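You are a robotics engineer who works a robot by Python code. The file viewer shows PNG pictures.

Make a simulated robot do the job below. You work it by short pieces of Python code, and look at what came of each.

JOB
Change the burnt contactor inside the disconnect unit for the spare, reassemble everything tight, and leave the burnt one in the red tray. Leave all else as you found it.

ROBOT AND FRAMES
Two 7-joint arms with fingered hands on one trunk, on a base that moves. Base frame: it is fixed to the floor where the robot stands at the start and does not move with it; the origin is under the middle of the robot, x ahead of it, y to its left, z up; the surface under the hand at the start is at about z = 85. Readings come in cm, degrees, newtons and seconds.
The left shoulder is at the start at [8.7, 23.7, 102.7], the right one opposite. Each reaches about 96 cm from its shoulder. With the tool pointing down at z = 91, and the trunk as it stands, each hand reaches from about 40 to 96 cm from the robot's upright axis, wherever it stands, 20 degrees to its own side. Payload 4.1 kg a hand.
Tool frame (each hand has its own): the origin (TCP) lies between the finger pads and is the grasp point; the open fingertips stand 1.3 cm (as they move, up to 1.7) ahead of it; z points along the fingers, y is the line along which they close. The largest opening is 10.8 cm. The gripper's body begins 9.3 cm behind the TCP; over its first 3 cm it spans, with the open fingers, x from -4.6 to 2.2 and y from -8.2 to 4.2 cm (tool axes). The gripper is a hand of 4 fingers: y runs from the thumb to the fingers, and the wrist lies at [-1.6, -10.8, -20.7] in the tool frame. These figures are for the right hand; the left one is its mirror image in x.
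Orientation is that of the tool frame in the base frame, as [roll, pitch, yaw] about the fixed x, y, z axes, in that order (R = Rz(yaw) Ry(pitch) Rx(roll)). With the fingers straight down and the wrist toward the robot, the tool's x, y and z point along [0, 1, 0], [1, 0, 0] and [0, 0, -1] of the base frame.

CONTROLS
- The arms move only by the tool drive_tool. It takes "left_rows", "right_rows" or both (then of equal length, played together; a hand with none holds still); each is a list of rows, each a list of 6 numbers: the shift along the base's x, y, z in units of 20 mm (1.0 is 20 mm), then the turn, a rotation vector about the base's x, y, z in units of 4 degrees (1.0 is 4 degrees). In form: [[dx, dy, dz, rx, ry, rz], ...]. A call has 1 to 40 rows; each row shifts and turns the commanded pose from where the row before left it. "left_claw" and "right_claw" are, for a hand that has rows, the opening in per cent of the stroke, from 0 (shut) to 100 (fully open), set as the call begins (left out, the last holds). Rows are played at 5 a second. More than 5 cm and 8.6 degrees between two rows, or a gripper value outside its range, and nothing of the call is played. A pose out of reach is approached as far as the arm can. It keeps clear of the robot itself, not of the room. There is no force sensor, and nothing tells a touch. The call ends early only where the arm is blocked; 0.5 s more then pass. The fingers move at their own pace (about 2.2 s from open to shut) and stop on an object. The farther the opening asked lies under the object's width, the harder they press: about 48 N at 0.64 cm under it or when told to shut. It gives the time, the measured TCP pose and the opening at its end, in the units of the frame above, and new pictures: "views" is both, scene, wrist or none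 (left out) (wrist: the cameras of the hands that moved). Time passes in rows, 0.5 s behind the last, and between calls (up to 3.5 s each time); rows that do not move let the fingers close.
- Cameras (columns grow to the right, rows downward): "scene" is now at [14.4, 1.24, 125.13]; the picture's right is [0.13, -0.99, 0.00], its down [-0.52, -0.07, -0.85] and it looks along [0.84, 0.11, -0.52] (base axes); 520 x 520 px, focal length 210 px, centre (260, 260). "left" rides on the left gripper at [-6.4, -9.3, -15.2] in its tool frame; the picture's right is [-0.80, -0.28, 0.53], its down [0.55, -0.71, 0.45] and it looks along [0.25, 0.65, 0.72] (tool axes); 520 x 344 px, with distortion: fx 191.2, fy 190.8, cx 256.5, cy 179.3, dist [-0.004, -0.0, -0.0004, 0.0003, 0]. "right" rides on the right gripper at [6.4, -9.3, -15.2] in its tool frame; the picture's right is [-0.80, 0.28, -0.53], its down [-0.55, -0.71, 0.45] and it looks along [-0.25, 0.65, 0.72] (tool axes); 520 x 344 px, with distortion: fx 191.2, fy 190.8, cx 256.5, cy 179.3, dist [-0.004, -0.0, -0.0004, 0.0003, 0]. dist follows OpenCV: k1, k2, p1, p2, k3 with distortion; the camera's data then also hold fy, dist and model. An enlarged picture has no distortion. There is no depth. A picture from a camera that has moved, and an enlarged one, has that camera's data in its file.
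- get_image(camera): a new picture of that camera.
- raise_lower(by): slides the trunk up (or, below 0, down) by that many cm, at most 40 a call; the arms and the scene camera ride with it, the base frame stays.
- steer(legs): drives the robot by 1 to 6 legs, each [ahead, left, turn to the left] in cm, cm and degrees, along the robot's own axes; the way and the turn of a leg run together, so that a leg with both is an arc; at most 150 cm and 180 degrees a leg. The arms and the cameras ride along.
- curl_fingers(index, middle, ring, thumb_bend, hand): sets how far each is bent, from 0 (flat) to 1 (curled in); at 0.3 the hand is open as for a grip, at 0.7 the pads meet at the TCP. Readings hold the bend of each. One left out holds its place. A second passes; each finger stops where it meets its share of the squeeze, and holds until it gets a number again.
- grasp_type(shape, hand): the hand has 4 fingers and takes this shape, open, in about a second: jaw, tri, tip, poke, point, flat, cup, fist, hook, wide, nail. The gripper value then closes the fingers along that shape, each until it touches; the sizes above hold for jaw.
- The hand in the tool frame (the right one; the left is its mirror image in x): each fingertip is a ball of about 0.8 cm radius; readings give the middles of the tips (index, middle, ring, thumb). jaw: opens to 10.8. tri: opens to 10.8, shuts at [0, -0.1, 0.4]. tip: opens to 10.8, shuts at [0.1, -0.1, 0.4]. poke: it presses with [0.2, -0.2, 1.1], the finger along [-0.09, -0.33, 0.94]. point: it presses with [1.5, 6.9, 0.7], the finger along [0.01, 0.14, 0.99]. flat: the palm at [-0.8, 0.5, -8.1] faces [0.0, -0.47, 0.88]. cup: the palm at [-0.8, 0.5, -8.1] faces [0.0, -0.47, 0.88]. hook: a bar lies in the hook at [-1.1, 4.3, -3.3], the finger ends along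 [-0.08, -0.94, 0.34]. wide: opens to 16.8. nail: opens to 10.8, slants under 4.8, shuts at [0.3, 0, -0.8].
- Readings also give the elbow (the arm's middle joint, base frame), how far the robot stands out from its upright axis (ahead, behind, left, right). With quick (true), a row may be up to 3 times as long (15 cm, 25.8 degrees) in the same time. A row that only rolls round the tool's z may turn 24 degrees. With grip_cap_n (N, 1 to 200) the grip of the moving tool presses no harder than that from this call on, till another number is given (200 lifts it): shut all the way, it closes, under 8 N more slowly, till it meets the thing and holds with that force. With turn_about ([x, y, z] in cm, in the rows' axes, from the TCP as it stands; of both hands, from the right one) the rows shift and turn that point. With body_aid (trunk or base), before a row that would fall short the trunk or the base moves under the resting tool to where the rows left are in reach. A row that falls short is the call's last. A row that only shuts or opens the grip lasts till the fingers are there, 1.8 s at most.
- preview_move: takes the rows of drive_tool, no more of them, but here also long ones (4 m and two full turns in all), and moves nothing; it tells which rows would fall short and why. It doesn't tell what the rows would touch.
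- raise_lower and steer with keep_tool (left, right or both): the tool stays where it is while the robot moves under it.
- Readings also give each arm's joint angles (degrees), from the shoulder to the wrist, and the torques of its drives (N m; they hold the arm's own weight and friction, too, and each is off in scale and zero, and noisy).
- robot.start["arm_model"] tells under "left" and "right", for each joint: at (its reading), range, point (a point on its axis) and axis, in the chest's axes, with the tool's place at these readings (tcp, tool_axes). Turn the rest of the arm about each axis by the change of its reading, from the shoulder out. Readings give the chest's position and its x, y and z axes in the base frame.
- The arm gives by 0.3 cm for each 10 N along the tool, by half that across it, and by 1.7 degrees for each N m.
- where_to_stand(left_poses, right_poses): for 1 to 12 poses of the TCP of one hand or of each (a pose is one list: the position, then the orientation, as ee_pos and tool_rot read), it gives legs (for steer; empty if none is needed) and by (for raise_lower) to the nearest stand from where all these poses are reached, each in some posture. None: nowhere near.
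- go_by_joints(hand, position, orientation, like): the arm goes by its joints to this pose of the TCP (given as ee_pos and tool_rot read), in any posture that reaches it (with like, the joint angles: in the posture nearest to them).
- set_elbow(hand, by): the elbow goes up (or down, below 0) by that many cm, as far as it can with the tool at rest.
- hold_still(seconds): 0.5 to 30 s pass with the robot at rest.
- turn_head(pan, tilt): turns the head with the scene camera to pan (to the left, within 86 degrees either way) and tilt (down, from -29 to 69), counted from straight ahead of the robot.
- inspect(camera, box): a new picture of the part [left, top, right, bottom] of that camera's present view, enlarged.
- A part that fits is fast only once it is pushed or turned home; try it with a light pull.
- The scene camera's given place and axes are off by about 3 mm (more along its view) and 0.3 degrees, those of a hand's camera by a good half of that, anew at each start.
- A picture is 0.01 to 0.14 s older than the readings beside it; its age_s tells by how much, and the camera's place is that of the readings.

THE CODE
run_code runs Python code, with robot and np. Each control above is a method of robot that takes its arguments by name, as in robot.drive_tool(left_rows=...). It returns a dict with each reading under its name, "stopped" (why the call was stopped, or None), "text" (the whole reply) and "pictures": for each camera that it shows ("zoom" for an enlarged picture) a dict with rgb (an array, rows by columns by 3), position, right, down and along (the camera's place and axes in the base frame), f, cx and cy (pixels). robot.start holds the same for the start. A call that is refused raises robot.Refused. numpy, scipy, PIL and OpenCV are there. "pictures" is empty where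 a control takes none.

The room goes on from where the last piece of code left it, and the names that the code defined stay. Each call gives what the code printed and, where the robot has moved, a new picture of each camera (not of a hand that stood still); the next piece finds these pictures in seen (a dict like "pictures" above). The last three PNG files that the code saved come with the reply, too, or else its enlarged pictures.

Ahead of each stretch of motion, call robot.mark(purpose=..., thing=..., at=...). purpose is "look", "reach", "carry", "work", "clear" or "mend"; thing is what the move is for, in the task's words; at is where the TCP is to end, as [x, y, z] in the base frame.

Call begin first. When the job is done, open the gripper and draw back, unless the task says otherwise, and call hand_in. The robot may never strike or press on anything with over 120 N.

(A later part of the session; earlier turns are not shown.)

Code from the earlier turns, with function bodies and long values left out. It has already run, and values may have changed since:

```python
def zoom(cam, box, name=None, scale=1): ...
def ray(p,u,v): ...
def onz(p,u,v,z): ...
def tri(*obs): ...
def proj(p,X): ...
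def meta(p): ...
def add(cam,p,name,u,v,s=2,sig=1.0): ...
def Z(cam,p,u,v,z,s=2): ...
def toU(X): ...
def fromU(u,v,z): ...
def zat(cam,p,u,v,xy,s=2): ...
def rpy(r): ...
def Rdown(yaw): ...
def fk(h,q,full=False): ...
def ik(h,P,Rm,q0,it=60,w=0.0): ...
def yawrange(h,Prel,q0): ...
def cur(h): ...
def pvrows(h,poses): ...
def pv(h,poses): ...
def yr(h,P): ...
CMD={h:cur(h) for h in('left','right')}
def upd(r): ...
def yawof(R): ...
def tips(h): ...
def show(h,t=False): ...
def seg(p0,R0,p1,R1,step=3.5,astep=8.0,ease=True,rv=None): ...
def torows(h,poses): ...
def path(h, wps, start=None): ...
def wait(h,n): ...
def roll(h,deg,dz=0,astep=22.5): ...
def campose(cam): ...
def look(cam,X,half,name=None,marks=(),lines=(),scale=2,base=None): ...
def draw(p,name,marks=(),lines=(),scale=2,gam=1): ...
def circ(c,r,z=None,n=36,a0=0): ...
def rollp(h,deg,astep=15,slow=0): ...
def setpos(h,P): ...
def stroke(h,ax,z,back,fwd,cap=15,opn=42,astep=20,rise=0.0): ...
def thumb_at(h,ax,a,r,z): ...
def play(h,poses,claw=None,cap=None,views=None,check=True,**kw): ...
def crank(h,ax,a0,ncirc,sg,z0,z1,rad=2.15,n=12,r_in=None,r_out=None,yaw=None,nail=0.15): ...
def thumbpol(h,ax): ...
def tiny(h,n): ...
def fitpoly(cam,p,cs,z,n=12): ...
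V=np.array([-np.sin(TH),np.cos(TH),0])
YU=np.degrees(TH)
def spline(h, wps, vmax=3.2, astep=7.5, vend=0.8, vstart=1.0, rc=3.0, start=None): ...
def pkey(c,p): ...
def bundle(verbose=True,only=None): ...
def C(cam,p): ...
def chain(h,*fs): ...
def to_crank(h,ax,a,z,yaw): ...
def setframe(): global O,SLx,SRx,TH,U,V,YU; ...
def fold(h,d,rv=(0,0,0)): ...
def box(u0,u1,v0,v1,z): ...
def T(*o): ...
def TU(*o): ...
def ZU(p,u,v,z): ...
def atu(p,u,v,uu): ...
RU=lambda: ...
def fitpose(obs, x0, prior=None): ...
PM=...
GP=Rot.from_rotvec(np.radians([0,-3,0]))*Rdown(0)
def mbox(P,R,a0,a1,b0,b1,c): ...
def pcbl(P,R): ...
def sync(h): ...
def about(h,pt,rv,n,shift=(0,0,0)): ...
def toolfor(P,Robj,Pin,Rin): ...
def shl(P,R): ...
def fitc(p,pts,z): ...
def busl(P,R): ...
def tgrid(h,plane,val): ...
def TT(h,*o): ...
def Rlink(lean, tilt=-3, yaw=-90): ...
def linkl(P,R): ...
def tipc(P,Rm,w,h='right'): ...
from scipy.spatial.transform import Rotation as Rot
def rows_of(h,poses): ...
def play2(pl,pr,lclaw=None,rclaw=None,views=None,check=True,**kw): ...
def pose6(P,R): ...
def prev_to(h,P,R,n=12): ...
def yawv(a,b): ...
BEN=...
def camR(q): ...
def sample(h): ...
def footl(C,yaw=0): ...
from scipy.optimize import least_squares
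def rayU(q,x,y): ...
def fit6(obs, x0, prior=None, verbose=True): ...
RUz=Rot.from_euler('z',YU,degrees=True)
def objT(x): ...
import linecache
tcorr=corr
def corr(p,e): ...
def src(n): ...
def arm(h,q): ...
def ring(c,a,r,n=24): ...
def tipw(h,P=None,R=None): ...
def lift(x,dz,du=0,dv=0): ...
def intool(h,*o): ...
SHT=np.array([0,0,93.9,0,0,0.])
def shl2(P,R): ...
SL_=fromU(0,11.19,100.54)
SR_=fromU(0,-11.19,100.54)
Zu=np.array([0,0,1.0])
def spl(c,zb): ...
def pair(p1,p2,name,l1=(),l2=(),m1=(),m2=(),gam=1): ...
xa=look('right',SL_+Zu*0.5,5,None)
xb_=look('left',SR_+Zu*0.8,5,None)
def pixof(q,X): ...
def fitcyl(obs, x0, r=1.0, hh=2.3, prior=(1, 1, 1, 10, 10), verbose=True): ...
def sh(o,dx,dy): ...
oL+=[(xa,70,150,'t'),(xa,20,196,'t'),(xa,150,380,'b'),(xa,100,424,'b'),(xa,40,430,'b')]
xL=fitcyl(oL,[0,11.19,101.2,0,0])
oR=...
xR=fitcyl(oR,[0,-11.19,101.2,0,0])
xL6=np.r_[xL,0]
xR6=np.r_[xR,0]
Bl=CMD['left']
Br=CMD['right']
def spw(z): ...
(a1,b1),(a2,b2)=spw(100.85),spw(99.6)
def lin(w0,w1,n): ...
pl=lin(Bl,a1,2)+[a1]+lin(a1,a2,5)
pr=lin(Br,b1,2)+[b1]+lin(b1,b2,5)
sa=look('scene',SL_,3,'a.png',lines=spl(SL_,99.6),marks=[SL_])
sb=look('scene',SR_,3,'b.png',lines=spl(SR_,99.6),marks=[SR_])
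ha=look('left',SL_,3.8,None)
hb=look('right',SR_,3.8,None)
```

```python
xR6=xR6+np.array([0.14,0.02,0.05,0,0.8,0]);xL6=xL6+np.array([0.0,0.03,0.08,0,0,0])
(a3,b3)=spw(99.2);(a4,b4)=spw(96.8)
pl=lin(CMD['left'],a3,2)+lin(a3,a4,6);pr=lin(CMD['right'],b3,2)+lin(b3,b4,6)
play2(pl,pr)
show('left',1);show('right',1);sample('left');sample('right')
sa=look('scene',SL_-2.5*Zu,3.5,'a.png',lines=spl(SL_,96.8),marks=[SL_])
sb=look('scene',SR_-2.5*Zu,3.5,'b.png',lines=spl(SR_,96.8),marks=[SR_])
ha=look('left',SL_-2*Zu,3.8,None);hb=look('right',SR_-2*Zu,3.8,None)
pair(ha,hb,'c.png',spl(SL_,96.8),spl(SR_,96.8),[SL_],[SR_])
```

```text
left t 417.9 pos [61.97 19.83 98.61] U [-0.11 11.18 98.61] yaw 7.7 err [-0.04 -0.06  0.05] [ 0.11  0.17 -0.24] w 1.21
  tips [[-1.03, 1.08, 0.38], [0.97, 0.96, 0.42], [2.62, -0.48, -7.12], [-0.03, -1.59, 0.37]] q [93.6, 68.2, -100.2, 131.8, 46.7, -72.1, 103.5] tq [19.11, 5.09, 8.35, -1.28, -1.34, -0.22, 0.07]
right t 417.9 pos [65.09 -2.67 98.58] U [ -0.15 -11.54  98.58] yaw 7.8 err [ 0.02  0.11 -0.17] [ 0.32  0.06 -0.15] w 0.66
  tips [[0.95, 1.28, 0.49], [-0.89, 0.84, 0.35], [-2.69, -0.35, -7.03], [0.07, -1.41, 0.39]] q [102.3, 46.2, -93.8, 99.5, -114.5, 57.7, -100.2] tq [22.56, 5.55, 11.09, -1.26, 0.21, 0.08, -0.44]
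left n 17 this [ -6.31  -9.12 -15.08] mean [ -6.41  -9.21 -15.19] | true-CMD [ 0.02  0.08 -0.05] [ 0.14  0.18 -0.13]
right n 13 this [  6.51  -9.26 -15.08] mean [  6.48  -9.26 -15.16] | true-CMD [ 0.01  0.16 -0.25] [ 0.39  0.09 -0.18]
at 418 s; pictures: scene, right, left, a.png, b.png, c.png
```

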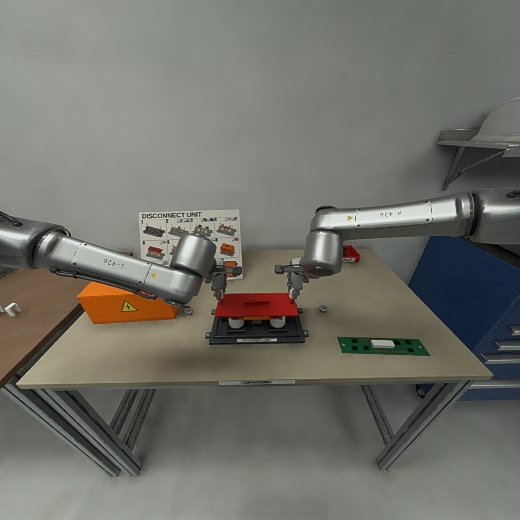

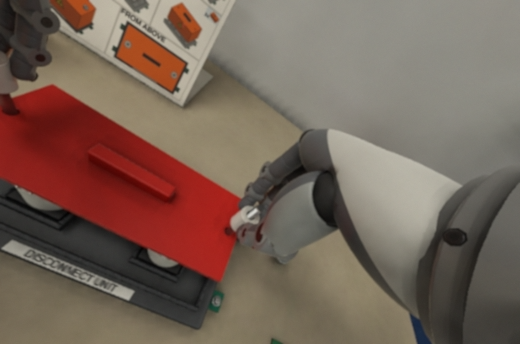

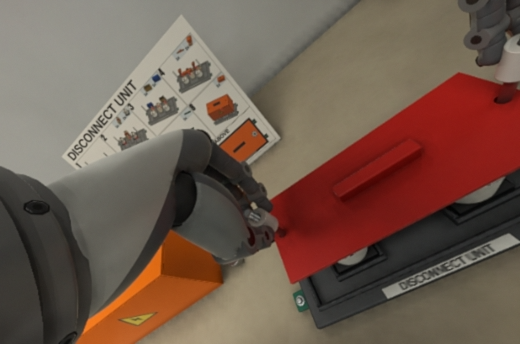

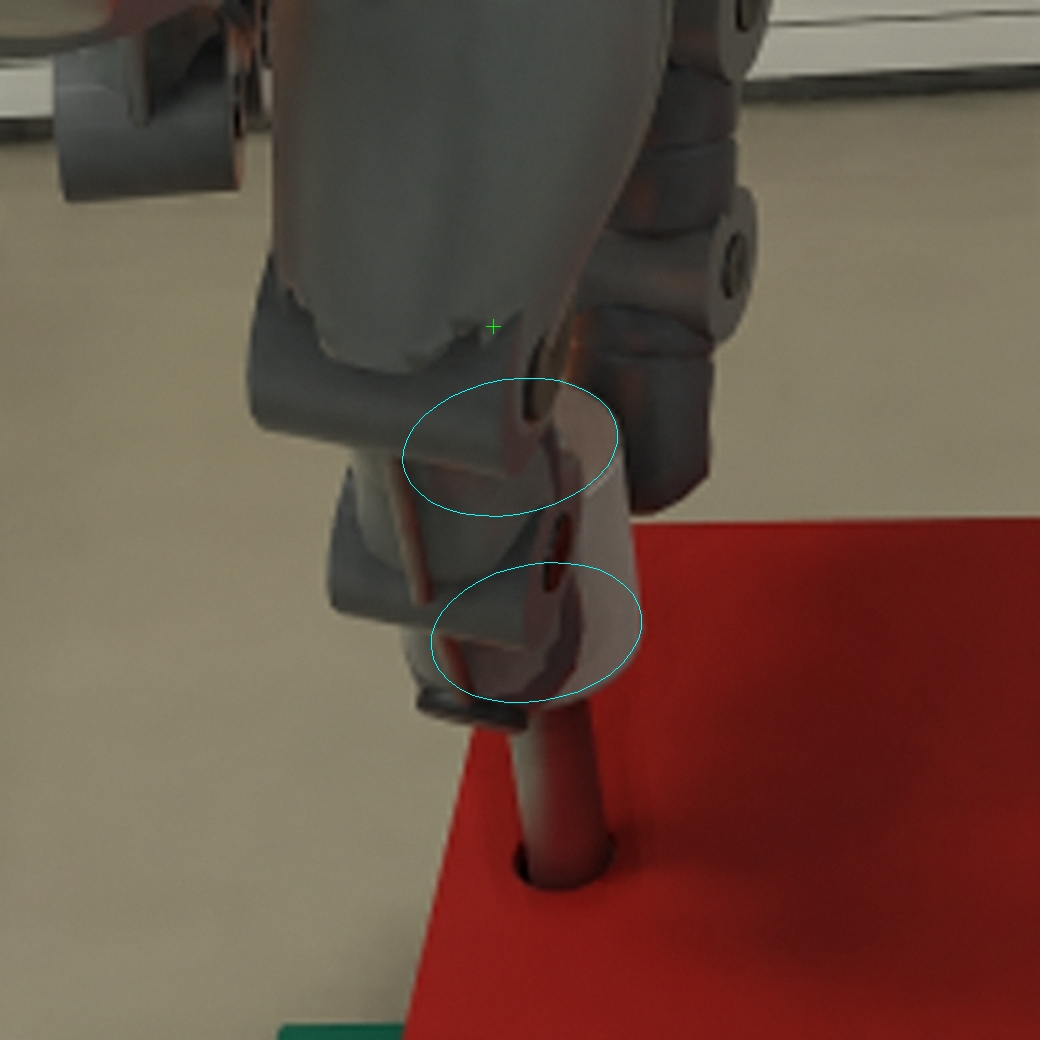

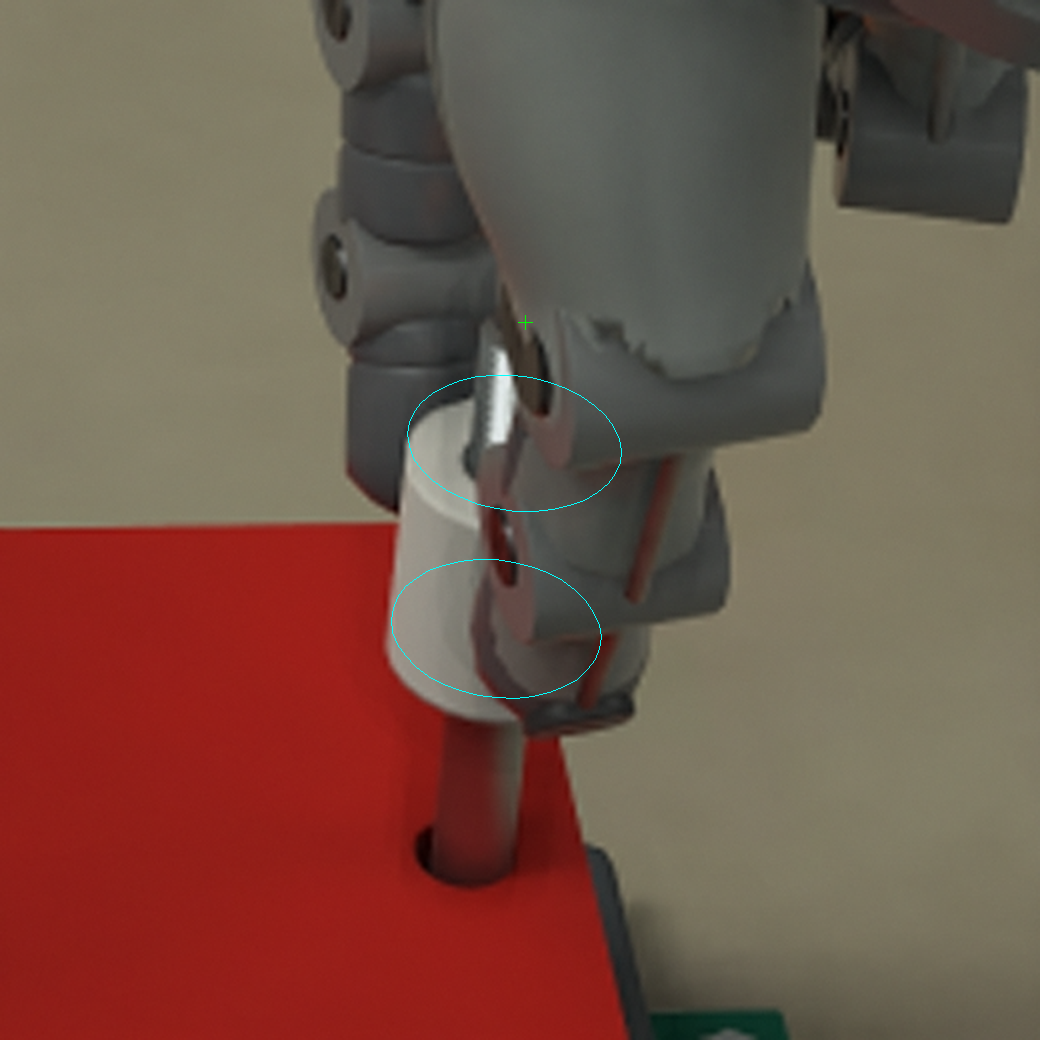

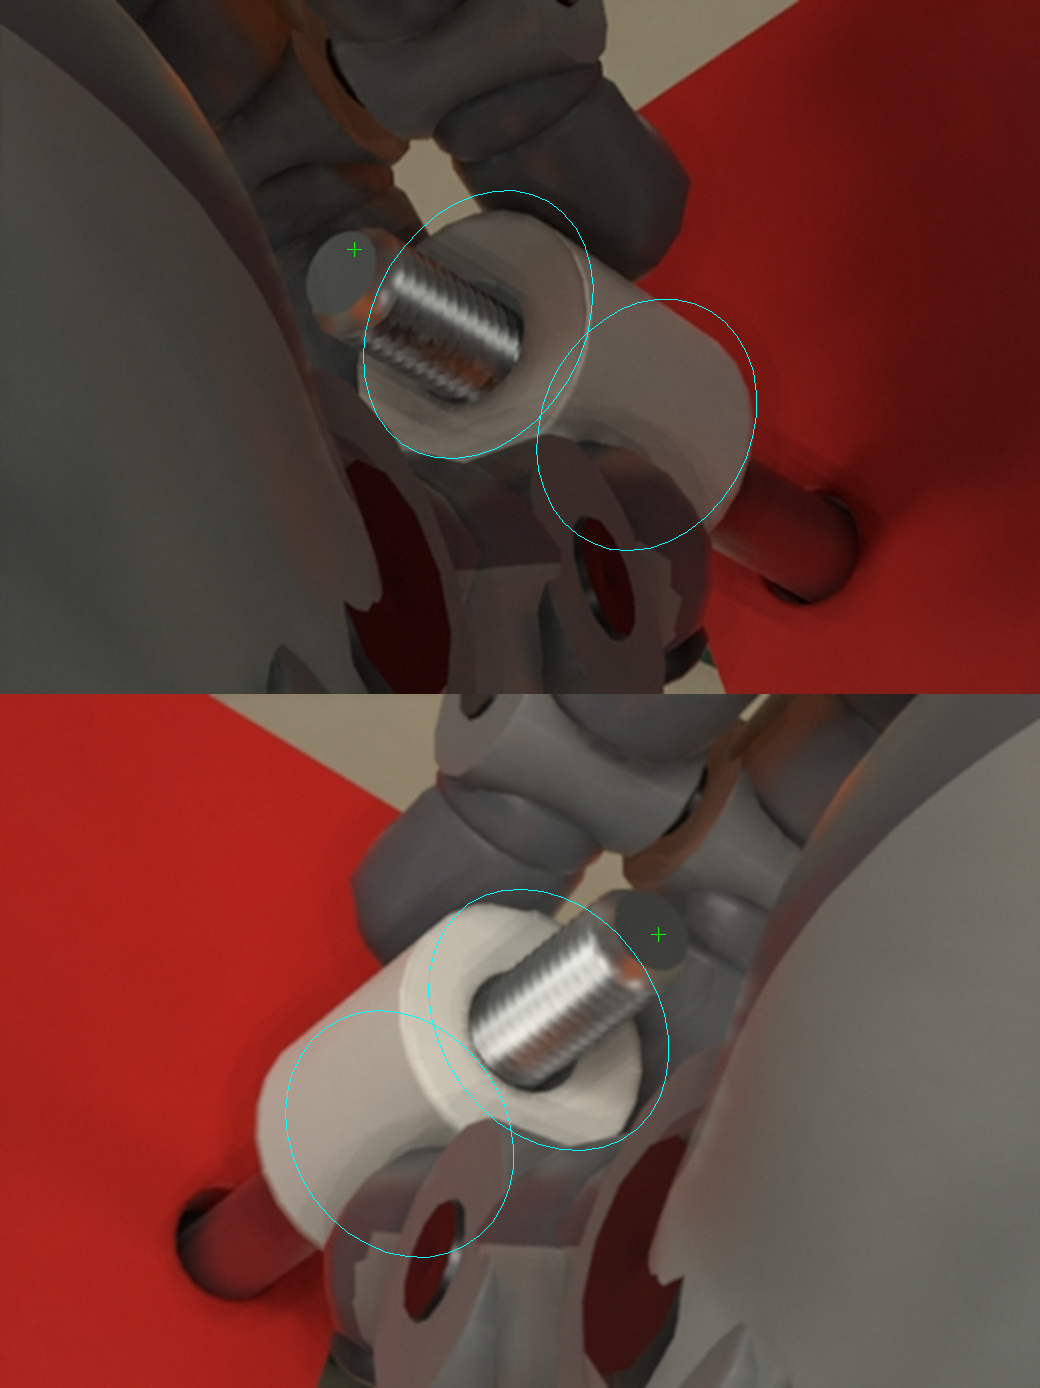

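```python
a5=spw(94.6)[0];a6=spw(93.92)[0];b5=spw(94.75)[1];b6=spw(94.08)[1]
play2(lin(CMD['left'],a5,3)+lin(a5,a6,2),lin(CMD['right'],b5,3)+lin(b5,b6,2))
show('left',1);show('right',1)
robot.mark(purpose='clear',thing='spacers',at=[float(v) for v in SL_+3*Zu])
play2(wait('left',2),wait('right',2),lclaw=31,rclaw=31)
show('left',1);show('right',1);sample('left');sample('right')
sa=look('scene',SL_-5*Zu,3.5,'a.png',lines=spl(SL_,93.93),marks=[SL_])
sb=look('scene',SR_-5*Zu,3.5,'b.png',lines=spl(SR_,93.93),marks=[SR_])
ha=look('left',SL_-5*Zu,3.8,None);hb=look('right',SR_-5*Zu,3.8,None)
pair(ha,hb,'c.png',spl(SL_,93.93),spl(SR_,93.93),[SL_],[SR_])
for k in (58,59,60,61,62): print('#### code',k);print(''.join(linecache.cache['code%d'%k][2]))
```

```text
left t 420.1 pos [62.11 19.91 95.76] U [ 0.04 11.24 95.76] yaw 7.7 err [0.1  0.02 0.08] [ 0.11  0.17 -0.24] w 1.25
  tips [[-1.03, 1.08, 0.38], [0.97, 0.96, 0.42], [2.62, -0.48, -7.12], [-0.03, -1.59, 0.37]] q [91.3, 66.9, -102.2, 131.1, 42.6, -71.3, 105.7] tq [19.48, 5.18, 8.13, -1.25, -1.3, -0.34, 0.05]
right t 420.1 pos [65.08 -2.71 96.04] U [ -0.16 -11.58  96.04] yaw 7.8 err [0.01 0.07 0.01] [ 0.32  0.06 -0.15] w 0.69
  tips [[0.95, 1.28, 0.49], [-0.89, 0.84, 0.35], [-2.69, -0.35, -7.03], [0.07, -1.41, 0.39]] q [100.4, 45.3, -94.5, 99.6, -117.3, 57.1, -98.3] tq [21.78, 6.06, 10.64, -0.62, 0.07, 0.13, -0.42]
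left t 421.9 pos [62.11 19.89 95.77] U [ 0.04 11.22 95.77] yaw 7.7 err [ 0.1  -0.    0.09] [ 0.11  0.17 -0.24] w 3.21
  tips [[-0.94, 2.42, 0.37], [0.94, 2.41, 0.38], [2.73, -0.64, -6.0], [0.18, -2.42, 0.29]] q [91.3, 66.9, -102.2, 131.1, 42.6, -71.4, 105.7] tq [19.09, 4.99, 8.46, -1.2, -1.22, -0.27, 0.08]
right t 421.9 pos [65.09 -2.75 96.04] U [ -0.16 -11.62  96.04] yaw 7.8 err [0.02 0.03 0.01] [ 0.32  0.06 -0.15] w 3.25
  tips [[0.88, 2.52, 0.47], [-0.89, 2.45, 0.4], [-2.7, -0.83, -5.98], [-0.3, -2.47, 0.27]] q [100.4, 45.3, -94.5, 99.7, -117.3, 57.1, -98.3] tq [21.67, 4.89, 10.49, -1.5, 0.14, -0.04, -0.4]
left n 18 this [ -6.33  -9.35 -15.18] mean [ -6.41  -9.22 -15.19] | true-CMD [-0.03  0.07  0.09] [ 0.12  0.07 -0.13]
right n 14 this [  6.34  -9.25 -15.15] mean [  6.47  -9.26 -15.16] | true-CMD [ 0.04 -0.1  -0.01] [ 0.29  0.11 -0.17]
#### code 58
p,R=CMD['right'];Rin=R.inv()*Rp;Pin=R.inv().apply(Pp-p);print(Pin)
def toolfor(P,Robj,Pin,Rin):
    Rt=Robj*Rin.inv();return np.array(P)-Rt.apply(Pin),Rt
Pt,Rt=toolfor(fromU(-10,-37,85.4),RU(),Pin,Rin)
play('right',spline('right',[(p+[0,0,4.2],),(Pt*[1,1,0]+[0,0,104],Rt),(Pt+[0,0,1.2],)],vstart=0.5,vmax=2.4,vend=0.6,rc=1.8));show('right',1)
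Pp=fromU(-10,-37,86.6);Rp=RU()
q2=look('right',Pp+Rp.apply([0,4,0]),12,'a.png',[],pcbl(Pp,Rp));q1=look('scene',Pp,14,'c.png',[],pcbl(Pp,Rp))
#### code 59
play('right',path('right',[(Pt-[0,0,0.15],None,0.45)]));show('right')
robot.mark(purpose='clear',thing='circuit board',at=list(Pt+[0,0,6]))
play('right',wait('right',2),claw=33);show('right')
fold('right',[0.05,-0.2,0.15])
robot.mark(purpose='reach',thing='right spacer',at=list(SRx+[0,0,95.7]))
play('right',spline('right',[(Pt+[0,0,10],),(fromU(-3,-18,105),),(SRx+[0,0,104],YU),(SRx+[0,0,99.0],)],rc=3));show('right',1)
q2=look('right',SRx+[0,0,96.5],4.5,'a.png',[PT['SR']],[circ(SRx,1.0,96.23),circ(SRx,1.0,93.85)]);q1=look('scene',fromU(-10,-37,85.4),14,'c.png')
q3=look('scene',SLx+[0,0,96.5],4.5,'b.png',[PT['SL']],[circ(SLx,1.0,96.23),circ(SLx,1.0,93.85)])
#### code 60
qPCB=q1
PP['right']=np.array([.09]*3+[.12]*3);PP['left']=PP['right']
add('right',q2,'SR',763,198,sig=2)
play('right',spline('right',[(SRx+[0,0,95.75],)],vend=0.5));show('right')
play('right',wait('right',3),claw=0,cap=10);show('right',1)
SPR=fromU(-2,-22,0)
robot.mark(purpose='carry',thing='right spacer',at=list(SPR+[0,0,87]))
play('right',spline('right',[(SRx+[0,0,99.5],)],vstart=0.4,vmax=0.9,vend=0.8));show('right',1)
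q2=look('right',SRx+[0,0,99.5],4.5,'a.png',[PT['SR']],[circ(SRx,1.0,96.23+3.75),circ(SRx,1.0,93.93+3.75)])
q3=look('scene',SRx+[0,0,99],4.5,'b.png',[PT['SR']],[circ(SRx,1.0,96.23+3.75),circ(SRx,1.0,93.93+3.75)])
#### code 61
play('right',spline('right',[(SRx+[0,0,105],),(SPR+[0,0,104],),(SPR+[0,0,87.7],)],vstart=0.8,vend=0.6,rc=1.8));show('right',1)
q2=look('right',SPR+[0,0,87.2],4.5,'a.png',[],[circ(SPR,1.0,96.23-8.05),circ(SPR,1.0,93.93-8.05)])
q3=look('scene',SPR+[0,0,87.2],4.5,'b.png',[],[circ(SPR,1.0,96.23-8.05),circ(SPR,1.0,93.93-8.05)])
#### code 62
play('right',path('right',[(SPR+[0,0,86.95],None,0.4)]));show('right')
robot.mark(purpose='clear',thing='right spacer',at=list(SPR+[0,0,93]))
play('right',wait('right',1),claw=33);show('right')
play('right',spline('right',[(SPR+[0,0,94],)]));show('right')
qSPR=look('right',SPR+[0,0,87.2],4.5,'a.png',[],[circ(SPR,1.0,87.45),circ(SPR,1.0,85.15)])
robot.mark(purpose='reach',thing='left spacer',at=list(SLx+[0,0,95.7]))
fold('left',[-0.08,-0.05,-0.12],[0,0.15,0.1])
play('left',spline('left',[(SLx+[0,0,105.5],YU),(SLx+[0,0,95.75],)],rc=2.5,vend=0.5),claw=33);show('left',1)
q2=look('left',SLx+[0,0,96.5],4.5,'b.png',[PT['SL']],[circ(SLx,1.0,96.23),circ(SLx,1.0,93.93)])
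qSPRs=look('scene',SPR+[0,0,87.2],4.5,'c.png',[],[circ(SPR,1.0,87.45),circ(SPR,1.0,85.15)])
at 422 s; pictures: scene, right, left, a.png, b.png, c.png
```

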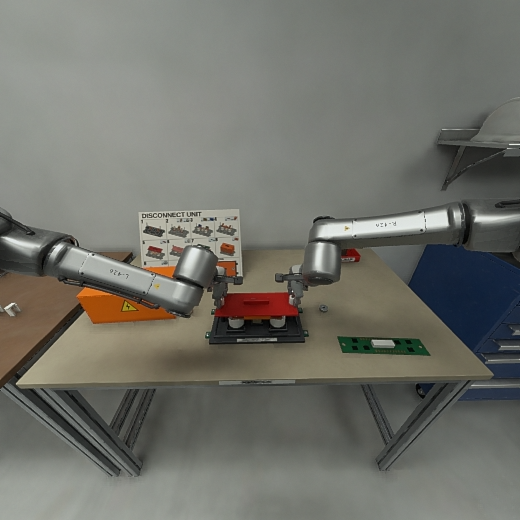

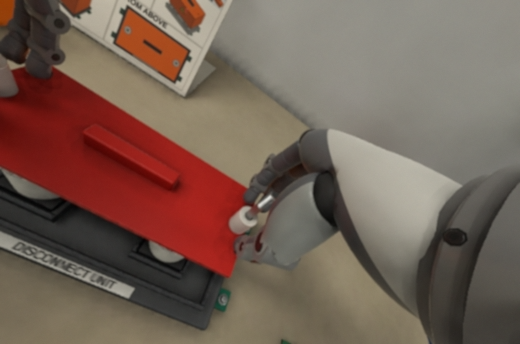

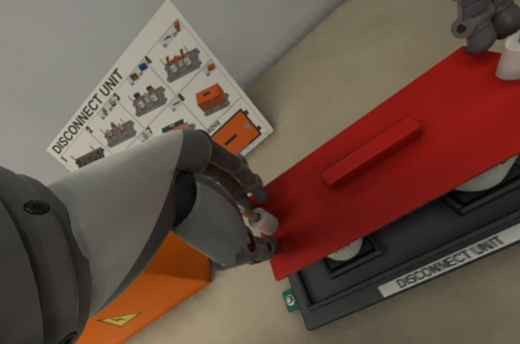

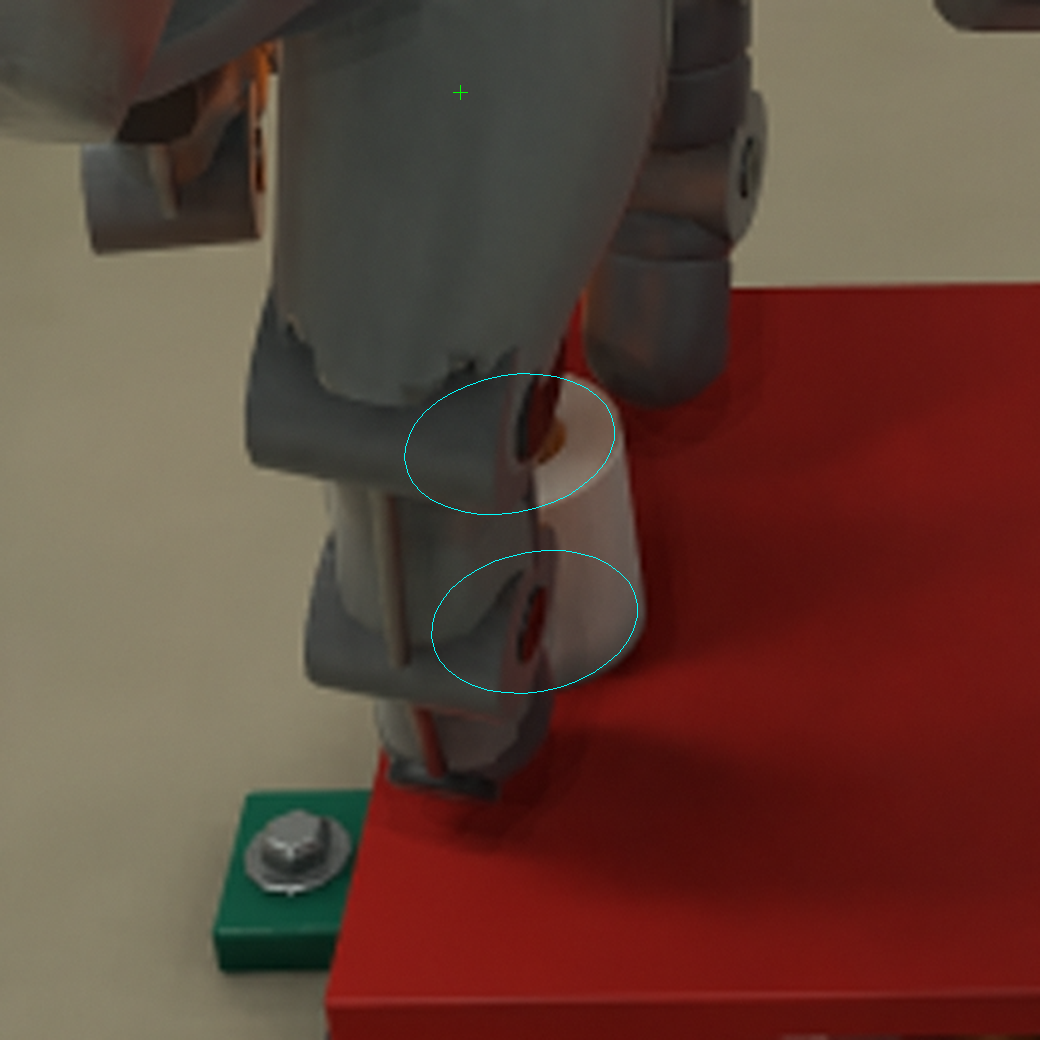

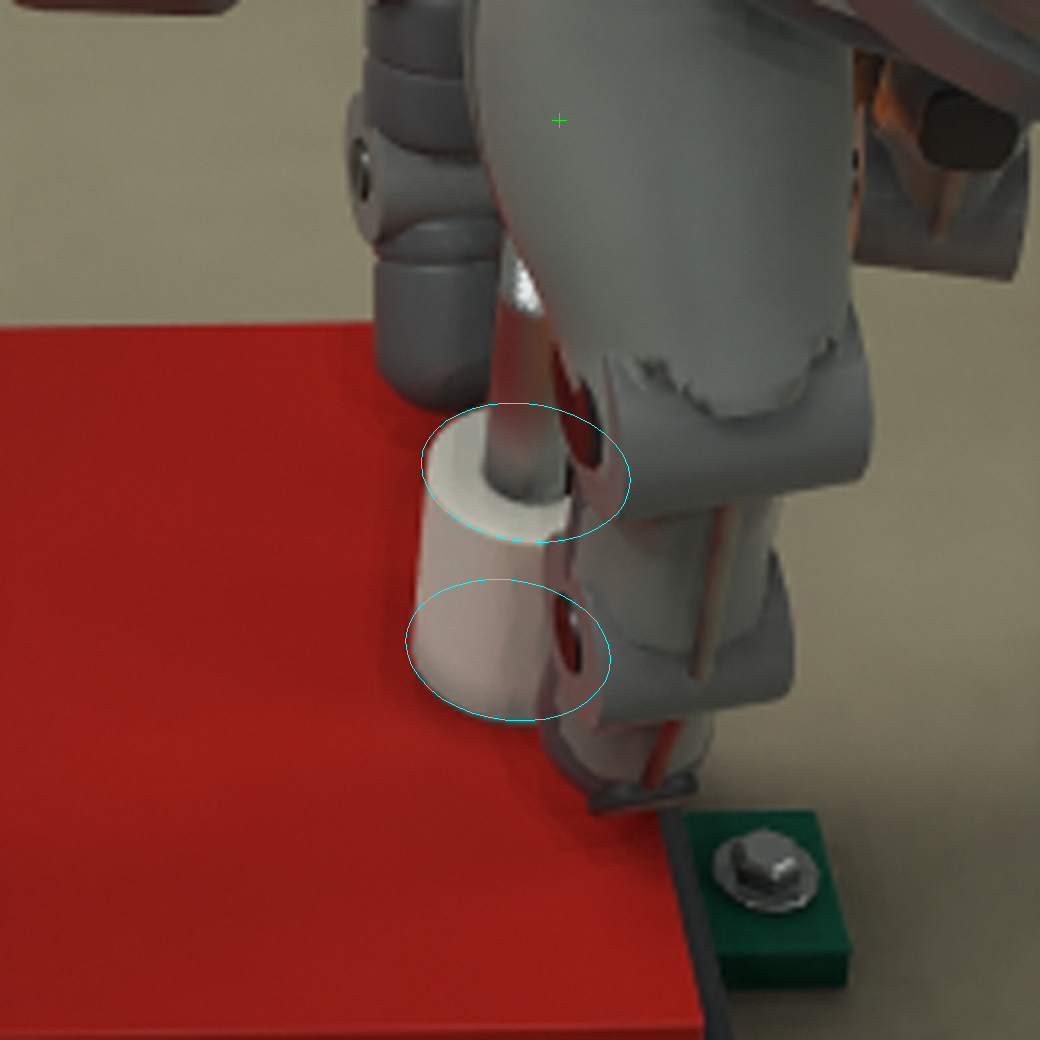

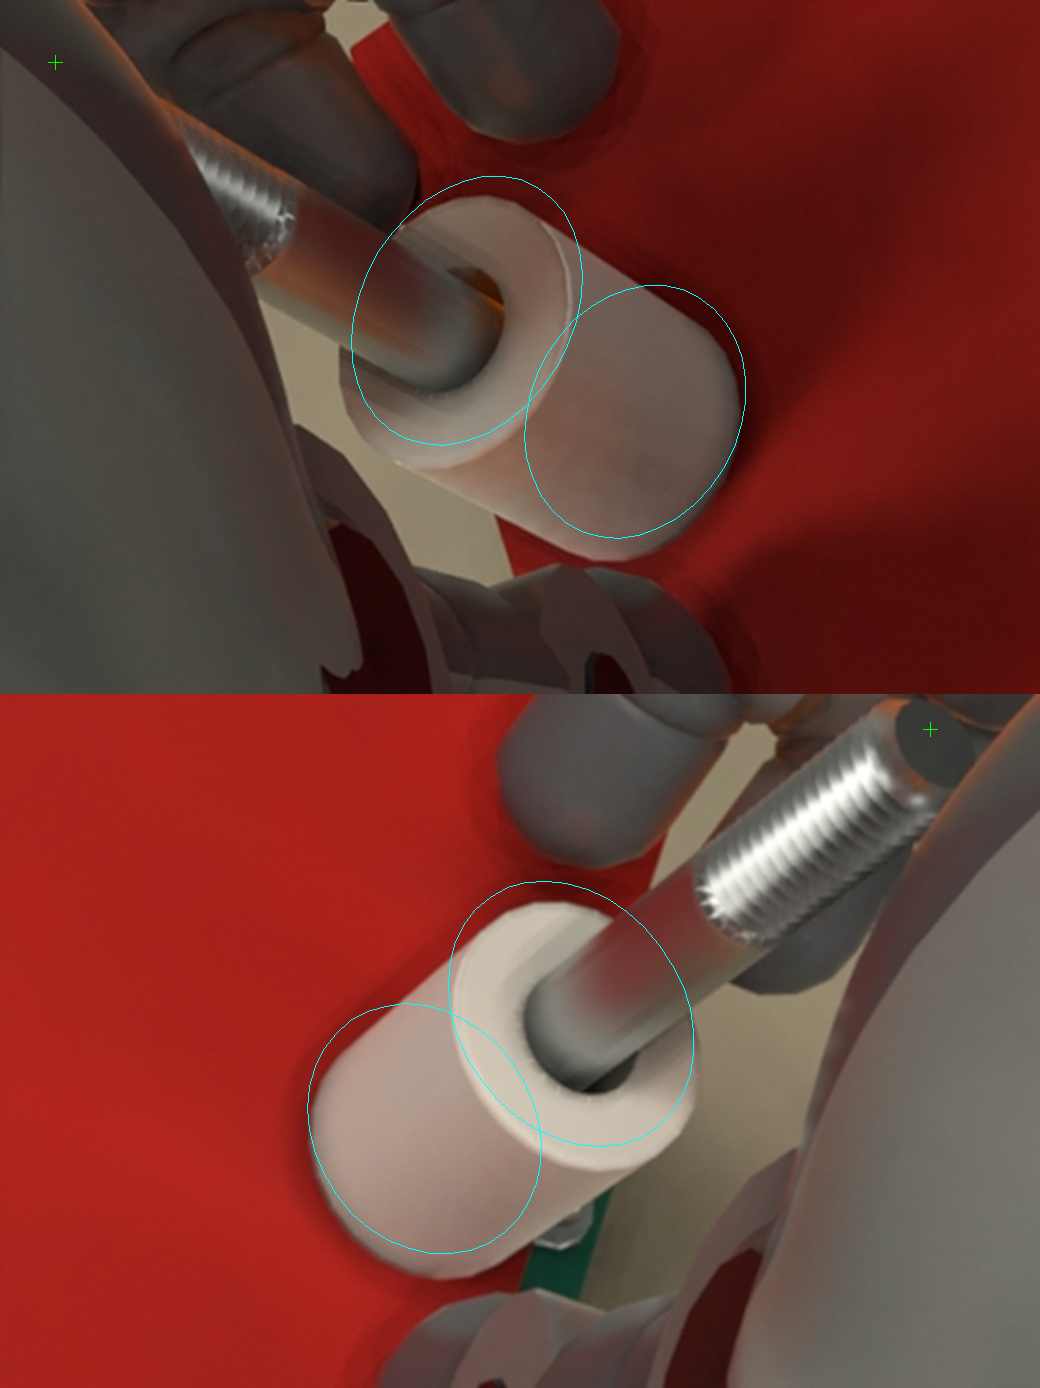

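```python
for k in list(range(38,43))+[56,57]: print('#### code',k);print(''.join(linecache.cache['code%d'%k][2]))
src('pcbl');print(PM)
```

```text
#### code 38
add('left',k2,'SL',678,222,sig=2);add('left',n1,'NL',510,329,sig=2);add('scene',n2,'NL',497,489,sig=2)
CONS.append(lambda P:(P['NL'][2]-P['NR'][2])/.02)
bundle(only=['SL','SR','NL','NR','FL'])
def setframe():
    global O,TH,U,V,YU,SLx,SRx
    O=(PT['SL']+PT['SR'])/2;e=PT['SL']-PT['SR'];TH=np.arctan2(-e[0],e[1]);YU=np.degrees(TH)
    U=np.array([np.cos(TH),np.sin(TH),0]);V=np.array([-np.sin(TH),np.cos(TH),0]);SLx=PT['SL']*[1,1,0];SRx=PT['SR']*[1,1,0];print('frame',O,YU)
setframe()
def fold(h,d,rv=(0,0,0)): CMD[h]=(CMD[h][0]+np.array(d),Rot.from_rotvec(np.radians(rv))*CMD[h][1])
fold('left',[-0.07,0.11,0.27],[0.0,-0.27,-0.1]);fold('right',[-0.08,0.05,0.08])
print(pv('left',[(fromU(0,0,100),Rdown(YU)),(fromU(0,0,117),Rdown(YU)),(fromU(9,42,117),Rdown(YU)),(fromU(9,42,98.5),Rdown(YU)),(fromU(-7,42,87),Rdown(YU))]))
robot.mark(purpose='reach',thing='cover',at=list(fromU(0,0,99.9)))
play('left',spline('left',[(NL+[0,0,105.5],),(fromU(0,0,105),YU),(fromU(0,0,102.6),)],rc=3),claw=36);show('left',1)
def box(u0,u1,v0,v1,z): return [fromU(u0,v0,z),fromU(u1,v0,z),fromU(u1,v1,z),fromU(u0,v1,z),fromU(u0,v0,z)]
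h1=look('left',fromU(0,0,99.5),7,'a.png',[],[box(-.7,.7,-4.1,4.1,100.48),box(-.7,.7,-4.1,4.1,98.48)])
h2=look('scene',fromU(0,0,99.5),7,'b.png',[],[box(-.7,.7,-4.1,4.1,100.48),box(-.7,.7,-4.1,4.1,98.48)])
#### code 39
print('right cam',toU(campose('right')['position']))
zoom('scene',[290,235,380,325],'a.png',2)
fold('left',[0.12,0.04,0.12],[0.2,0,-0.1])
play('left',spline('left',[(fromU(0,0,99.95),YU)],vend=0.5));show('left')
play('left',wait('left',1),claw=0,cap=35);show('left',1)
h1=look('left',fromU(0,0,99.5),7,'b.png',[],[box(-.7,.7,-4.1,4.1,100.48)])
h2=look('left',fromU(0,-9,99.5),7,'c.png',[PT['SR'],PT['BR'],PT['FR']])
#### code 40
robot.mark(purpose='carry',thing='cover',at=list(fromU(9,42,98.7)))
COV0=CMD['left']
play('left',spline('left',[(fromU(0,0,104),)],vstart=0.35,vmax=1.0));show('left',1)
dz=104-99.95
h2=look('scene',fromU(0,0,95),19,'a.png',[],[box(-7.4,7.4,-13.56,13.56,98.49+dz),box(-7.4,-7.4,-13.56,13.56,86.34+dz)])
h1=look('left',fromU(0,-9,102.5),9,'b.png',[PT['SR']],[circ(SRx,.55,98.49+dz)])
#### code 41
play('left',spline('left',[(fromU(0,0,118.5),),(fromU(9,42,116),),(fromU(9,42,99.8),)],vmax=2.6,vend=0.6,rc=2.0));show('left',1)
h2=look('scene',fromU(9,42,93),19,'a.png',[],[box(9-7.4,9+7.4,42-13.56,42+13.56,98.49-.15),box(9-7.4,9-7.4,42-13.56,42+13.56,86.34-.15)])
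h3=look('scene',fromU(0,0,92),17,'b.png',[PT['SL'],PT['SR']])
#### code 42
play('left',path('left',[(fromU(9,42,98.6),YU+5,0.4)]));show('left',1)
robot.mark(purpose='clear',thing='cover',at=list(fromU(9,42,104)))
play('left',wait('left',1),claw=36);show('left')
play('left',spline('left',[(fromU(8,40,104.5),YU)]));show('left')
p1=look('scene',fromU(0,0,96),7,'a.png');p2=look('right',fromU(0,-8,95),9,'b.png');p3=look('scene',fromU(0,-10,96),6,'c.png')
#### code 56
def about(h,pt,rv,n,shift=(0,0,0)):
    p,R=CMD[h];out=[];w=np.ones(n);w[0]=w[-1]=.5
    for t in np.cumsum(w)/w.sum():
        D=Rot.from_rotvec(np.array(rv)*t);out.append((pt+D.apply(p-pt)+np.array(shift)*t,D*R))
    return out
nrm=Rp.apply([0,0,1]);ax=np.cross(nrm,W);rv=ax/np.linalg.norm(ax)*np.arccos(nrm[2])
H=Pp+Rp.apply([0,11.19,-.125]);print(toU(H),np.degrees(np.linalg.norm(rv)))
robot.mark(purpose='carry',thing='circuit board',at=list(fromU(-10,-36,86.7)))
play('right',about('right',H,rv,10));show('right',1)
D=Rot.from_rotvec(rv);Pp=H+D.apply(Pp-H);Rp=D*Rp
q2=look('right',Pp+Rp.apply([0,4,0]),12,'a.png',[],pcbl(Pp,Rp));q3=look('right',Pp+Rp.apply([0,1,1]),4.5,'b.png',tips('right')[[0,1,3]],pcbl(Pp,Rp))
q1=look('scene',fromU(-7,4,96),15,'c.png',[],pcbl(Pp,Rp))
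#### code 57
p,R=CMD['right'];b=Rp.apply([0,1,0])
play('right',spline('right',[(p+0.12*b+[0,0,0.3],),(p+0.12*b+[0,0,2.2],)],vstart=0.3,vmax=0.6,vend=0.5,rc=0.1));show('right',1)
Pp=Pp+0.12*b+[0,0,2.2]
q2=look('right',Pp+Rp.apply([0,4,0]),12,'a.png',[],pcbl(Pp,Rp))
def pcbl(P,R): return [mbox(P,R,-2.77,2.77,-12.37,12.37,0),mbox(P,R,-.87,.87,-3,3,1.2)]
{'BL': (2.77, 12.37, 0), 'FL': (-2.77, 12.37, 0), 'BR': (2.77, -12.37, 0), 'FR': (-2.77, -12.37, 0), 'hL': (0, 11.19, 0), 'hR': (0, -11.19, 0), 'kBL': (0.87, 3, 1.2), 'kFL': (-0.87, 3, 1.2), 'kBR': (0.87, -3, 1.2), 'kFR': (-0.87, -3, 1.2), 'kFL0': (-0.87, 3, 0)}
at 422 s; pictures: none, as the robot has not moved
```

```python
Pc,yc=BEN['pcb'];Rpc=RUz*Rot.from_euler('z',yc,degrees=True);Rgp=Rpc*GP;Pgp=Pc+Zu*1.33
Cv,ycv=BEN['cover']
robot.mark(purpose='reach',thing='circuit board',at=list(map(float,Pgp)))
pL,RL_=CMD['left'];pR,RR_=CMD['right']
pl=spline('left',[(fromU(0,11.2,104.5),RL_),(fromU(7,34,104.5),YU+3),(Cv+Zu*4.6,YU+ycv)],vmax=3.0,vstart=0.7,vend=0.7,rc=2.0)
pr=spline('right',[(fromU(-0.1,-11.4,104.5),RR_),(fromU(-6,-27,102),Rgp),(Pgp+Zu*6,Rgp),(Pgp+Zu*2.5,Rgp)],vmax=3.0,vstart=0.7,vend=0.7,rc=2.0)
n=max(len(pl),len(pr));pl+= [pl[-1]]*(n-len(pl));pr+=[pr[-1]]*(n-len(pr))
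for (a,_),(b,_) in zip(pl,pr): print(np.round(toU(a),1),np.round(toU(b),1))
t=robot.preview_move(left_rows=rows_of('left',pl),right_rows=rows_of('right',pr))['text'];print(t)
assert 'short' not in t
play2(pl[:5],pr[:5],check=False) if False else None
```

```text
[-0.1 11.2 96.4] [ -0.2 -11.6  96.7]
[-0.1 11.2 97.6] [ -0.2 -11.6  98. ]
[-0.  11.2 99.5] [ -0.1 -11.5  99.8]
[ -0.   11.2 102.1] [ -0.1 -11.5 102.4]
[  0.2  12.  104.2] [ -0.5 -12.3 104.2]
[  1.   14.6 104.5] [ -1.4 -14.9 103.9]
[  1.9  17.4 104.5] [ -2.5 -17.6 103.5]
[  2.8  20.2 104.5] [ -3.5 -20.4 103.1]
[  3.6  23.1 104.5] [ -4.5 -23.1 102.6]
[  4.5  25.9 104.5] [ -5.6 -25.8 102.2]
[  5.4  28.7 104.5] [ -6.4 -28.2 100.9]
[  6.3  31.6 104.5] [ -7.2 -30.3  99. ]
[  7.1  34.4 104.3] [ -8.  -32.4  97. ]
[  7.7  37.  103.5] [ -8.7 -34.5  95.1]
[  8.1  39.  102.9] [ -9.4 -36.2  93.5]
[  8.4  40.5 102.4] [ -9.7 -37.   91.9]
[  8.7  41.5 102.1] [ -9.7 -37.1  90.6]
[  8.8  42.1 101.8] [ -9.7 -37.1  89.9]
[  8.8  42.1 101.8] [ -9.7 -37.1  89.2]
every row is in reach
left fingertips at the last pose, as now bent (base frame): [[69.1, 51.2, 101.5], [68.7, 53.1, 101.5], [65.3, 54.2, 107.9], [64.0, 51.4, 101.6]]
right fingertips at the last pose, as now bent (base frame): [[61.7, -28.2, 88.9], [61.7, -30.0, 88.9], [58.3, -32.1, 95.1], [56.8, -29.7, 88.7]]
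at 422 s; pictures: scene
```

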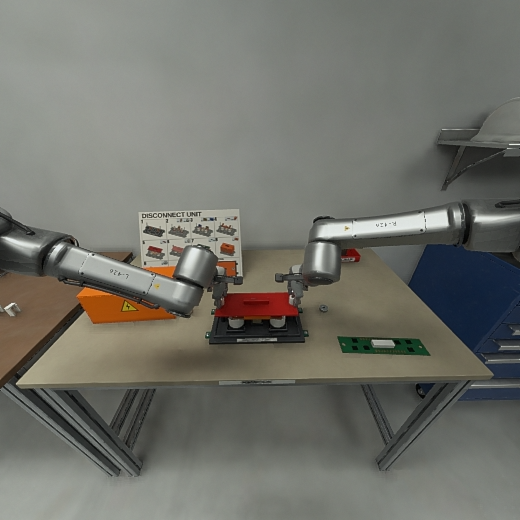

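```python
play2(pl,pr)
show('left',1);show('right',1);sample('left');sample('right')
tr=tipw('right')
qa=look('scene',Pc+Zu*1,13,'a.png',marks=tr[[0,1,3]],lines=pcbl(Pc,Rpc))
qb=look('right',Pc+Zu*1+3*V,11,'b.png',marks=tr[[0,1,3]],lines=pcbl(Pc,Rpc))
qc=look('scene',fromU(0,0,95),14,'c.png',lines=shl2(*objT(SHT))[:1]+spl(SL_,93.93)+spl(SR_,93.93))
```

```text
left t 426.2 pos [ 66.47  51.74 101.74] U [  8.78  42.15 101.74] yaw 11.4 err [-0.02  0.02 -0.11] [ 0.02  0.41 -0.19] w 3.21
  tips [[-0.94, 2.42, 0.37], [0.94, 2.41, 0.38], [2.73, -0.64, -6.0], [0.18, -2.42, 0.29]] q [91.2, 93.2, -101.4, 106.1, 71.9, -45.8, 54.9] tq [15.17, 3.43, 9.68, -2.87, -1.15, 0.49, 0.1]
right t 426.2 pos [ 59.43 -29.33  89.12] U [ -9.46 -37.15  89.12] yaw 4.8 err [ 0.24 -0.02 -0.11] [ 0.21 -0.08  0.01] w 3.25
  tips [[0.88, 2.52, 0.47], [-0.89, 2.45, 0.4], [-2.7, -0.83, -5.98], [-0.3, -2.47, 0.27]] q [88.3, 78.8, -101.7, 114.3, -127.3, 42.2, -108.7] tq [16.43, 4.38, 10.18, 0.15, 0.22, -0.02, -0.32]
left n 19 this [ -6.52  -9.2  -15.31] mean [ -6.41  -9.22 -15.19] | true-CMD [ 0.04 -0.12 -0.  ] [-0.05  0.38 -0.32]
right n 15 this [  6.45  -9.33 -15.14] mean [  6.47  -9.27 -15.16] | true-CMD [ 0.15 -0.04 -0.14] [ 0.22  0.02 -0.02]
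at 426 s; pictures: scene, right, left, a.png, b.png, c.png
```

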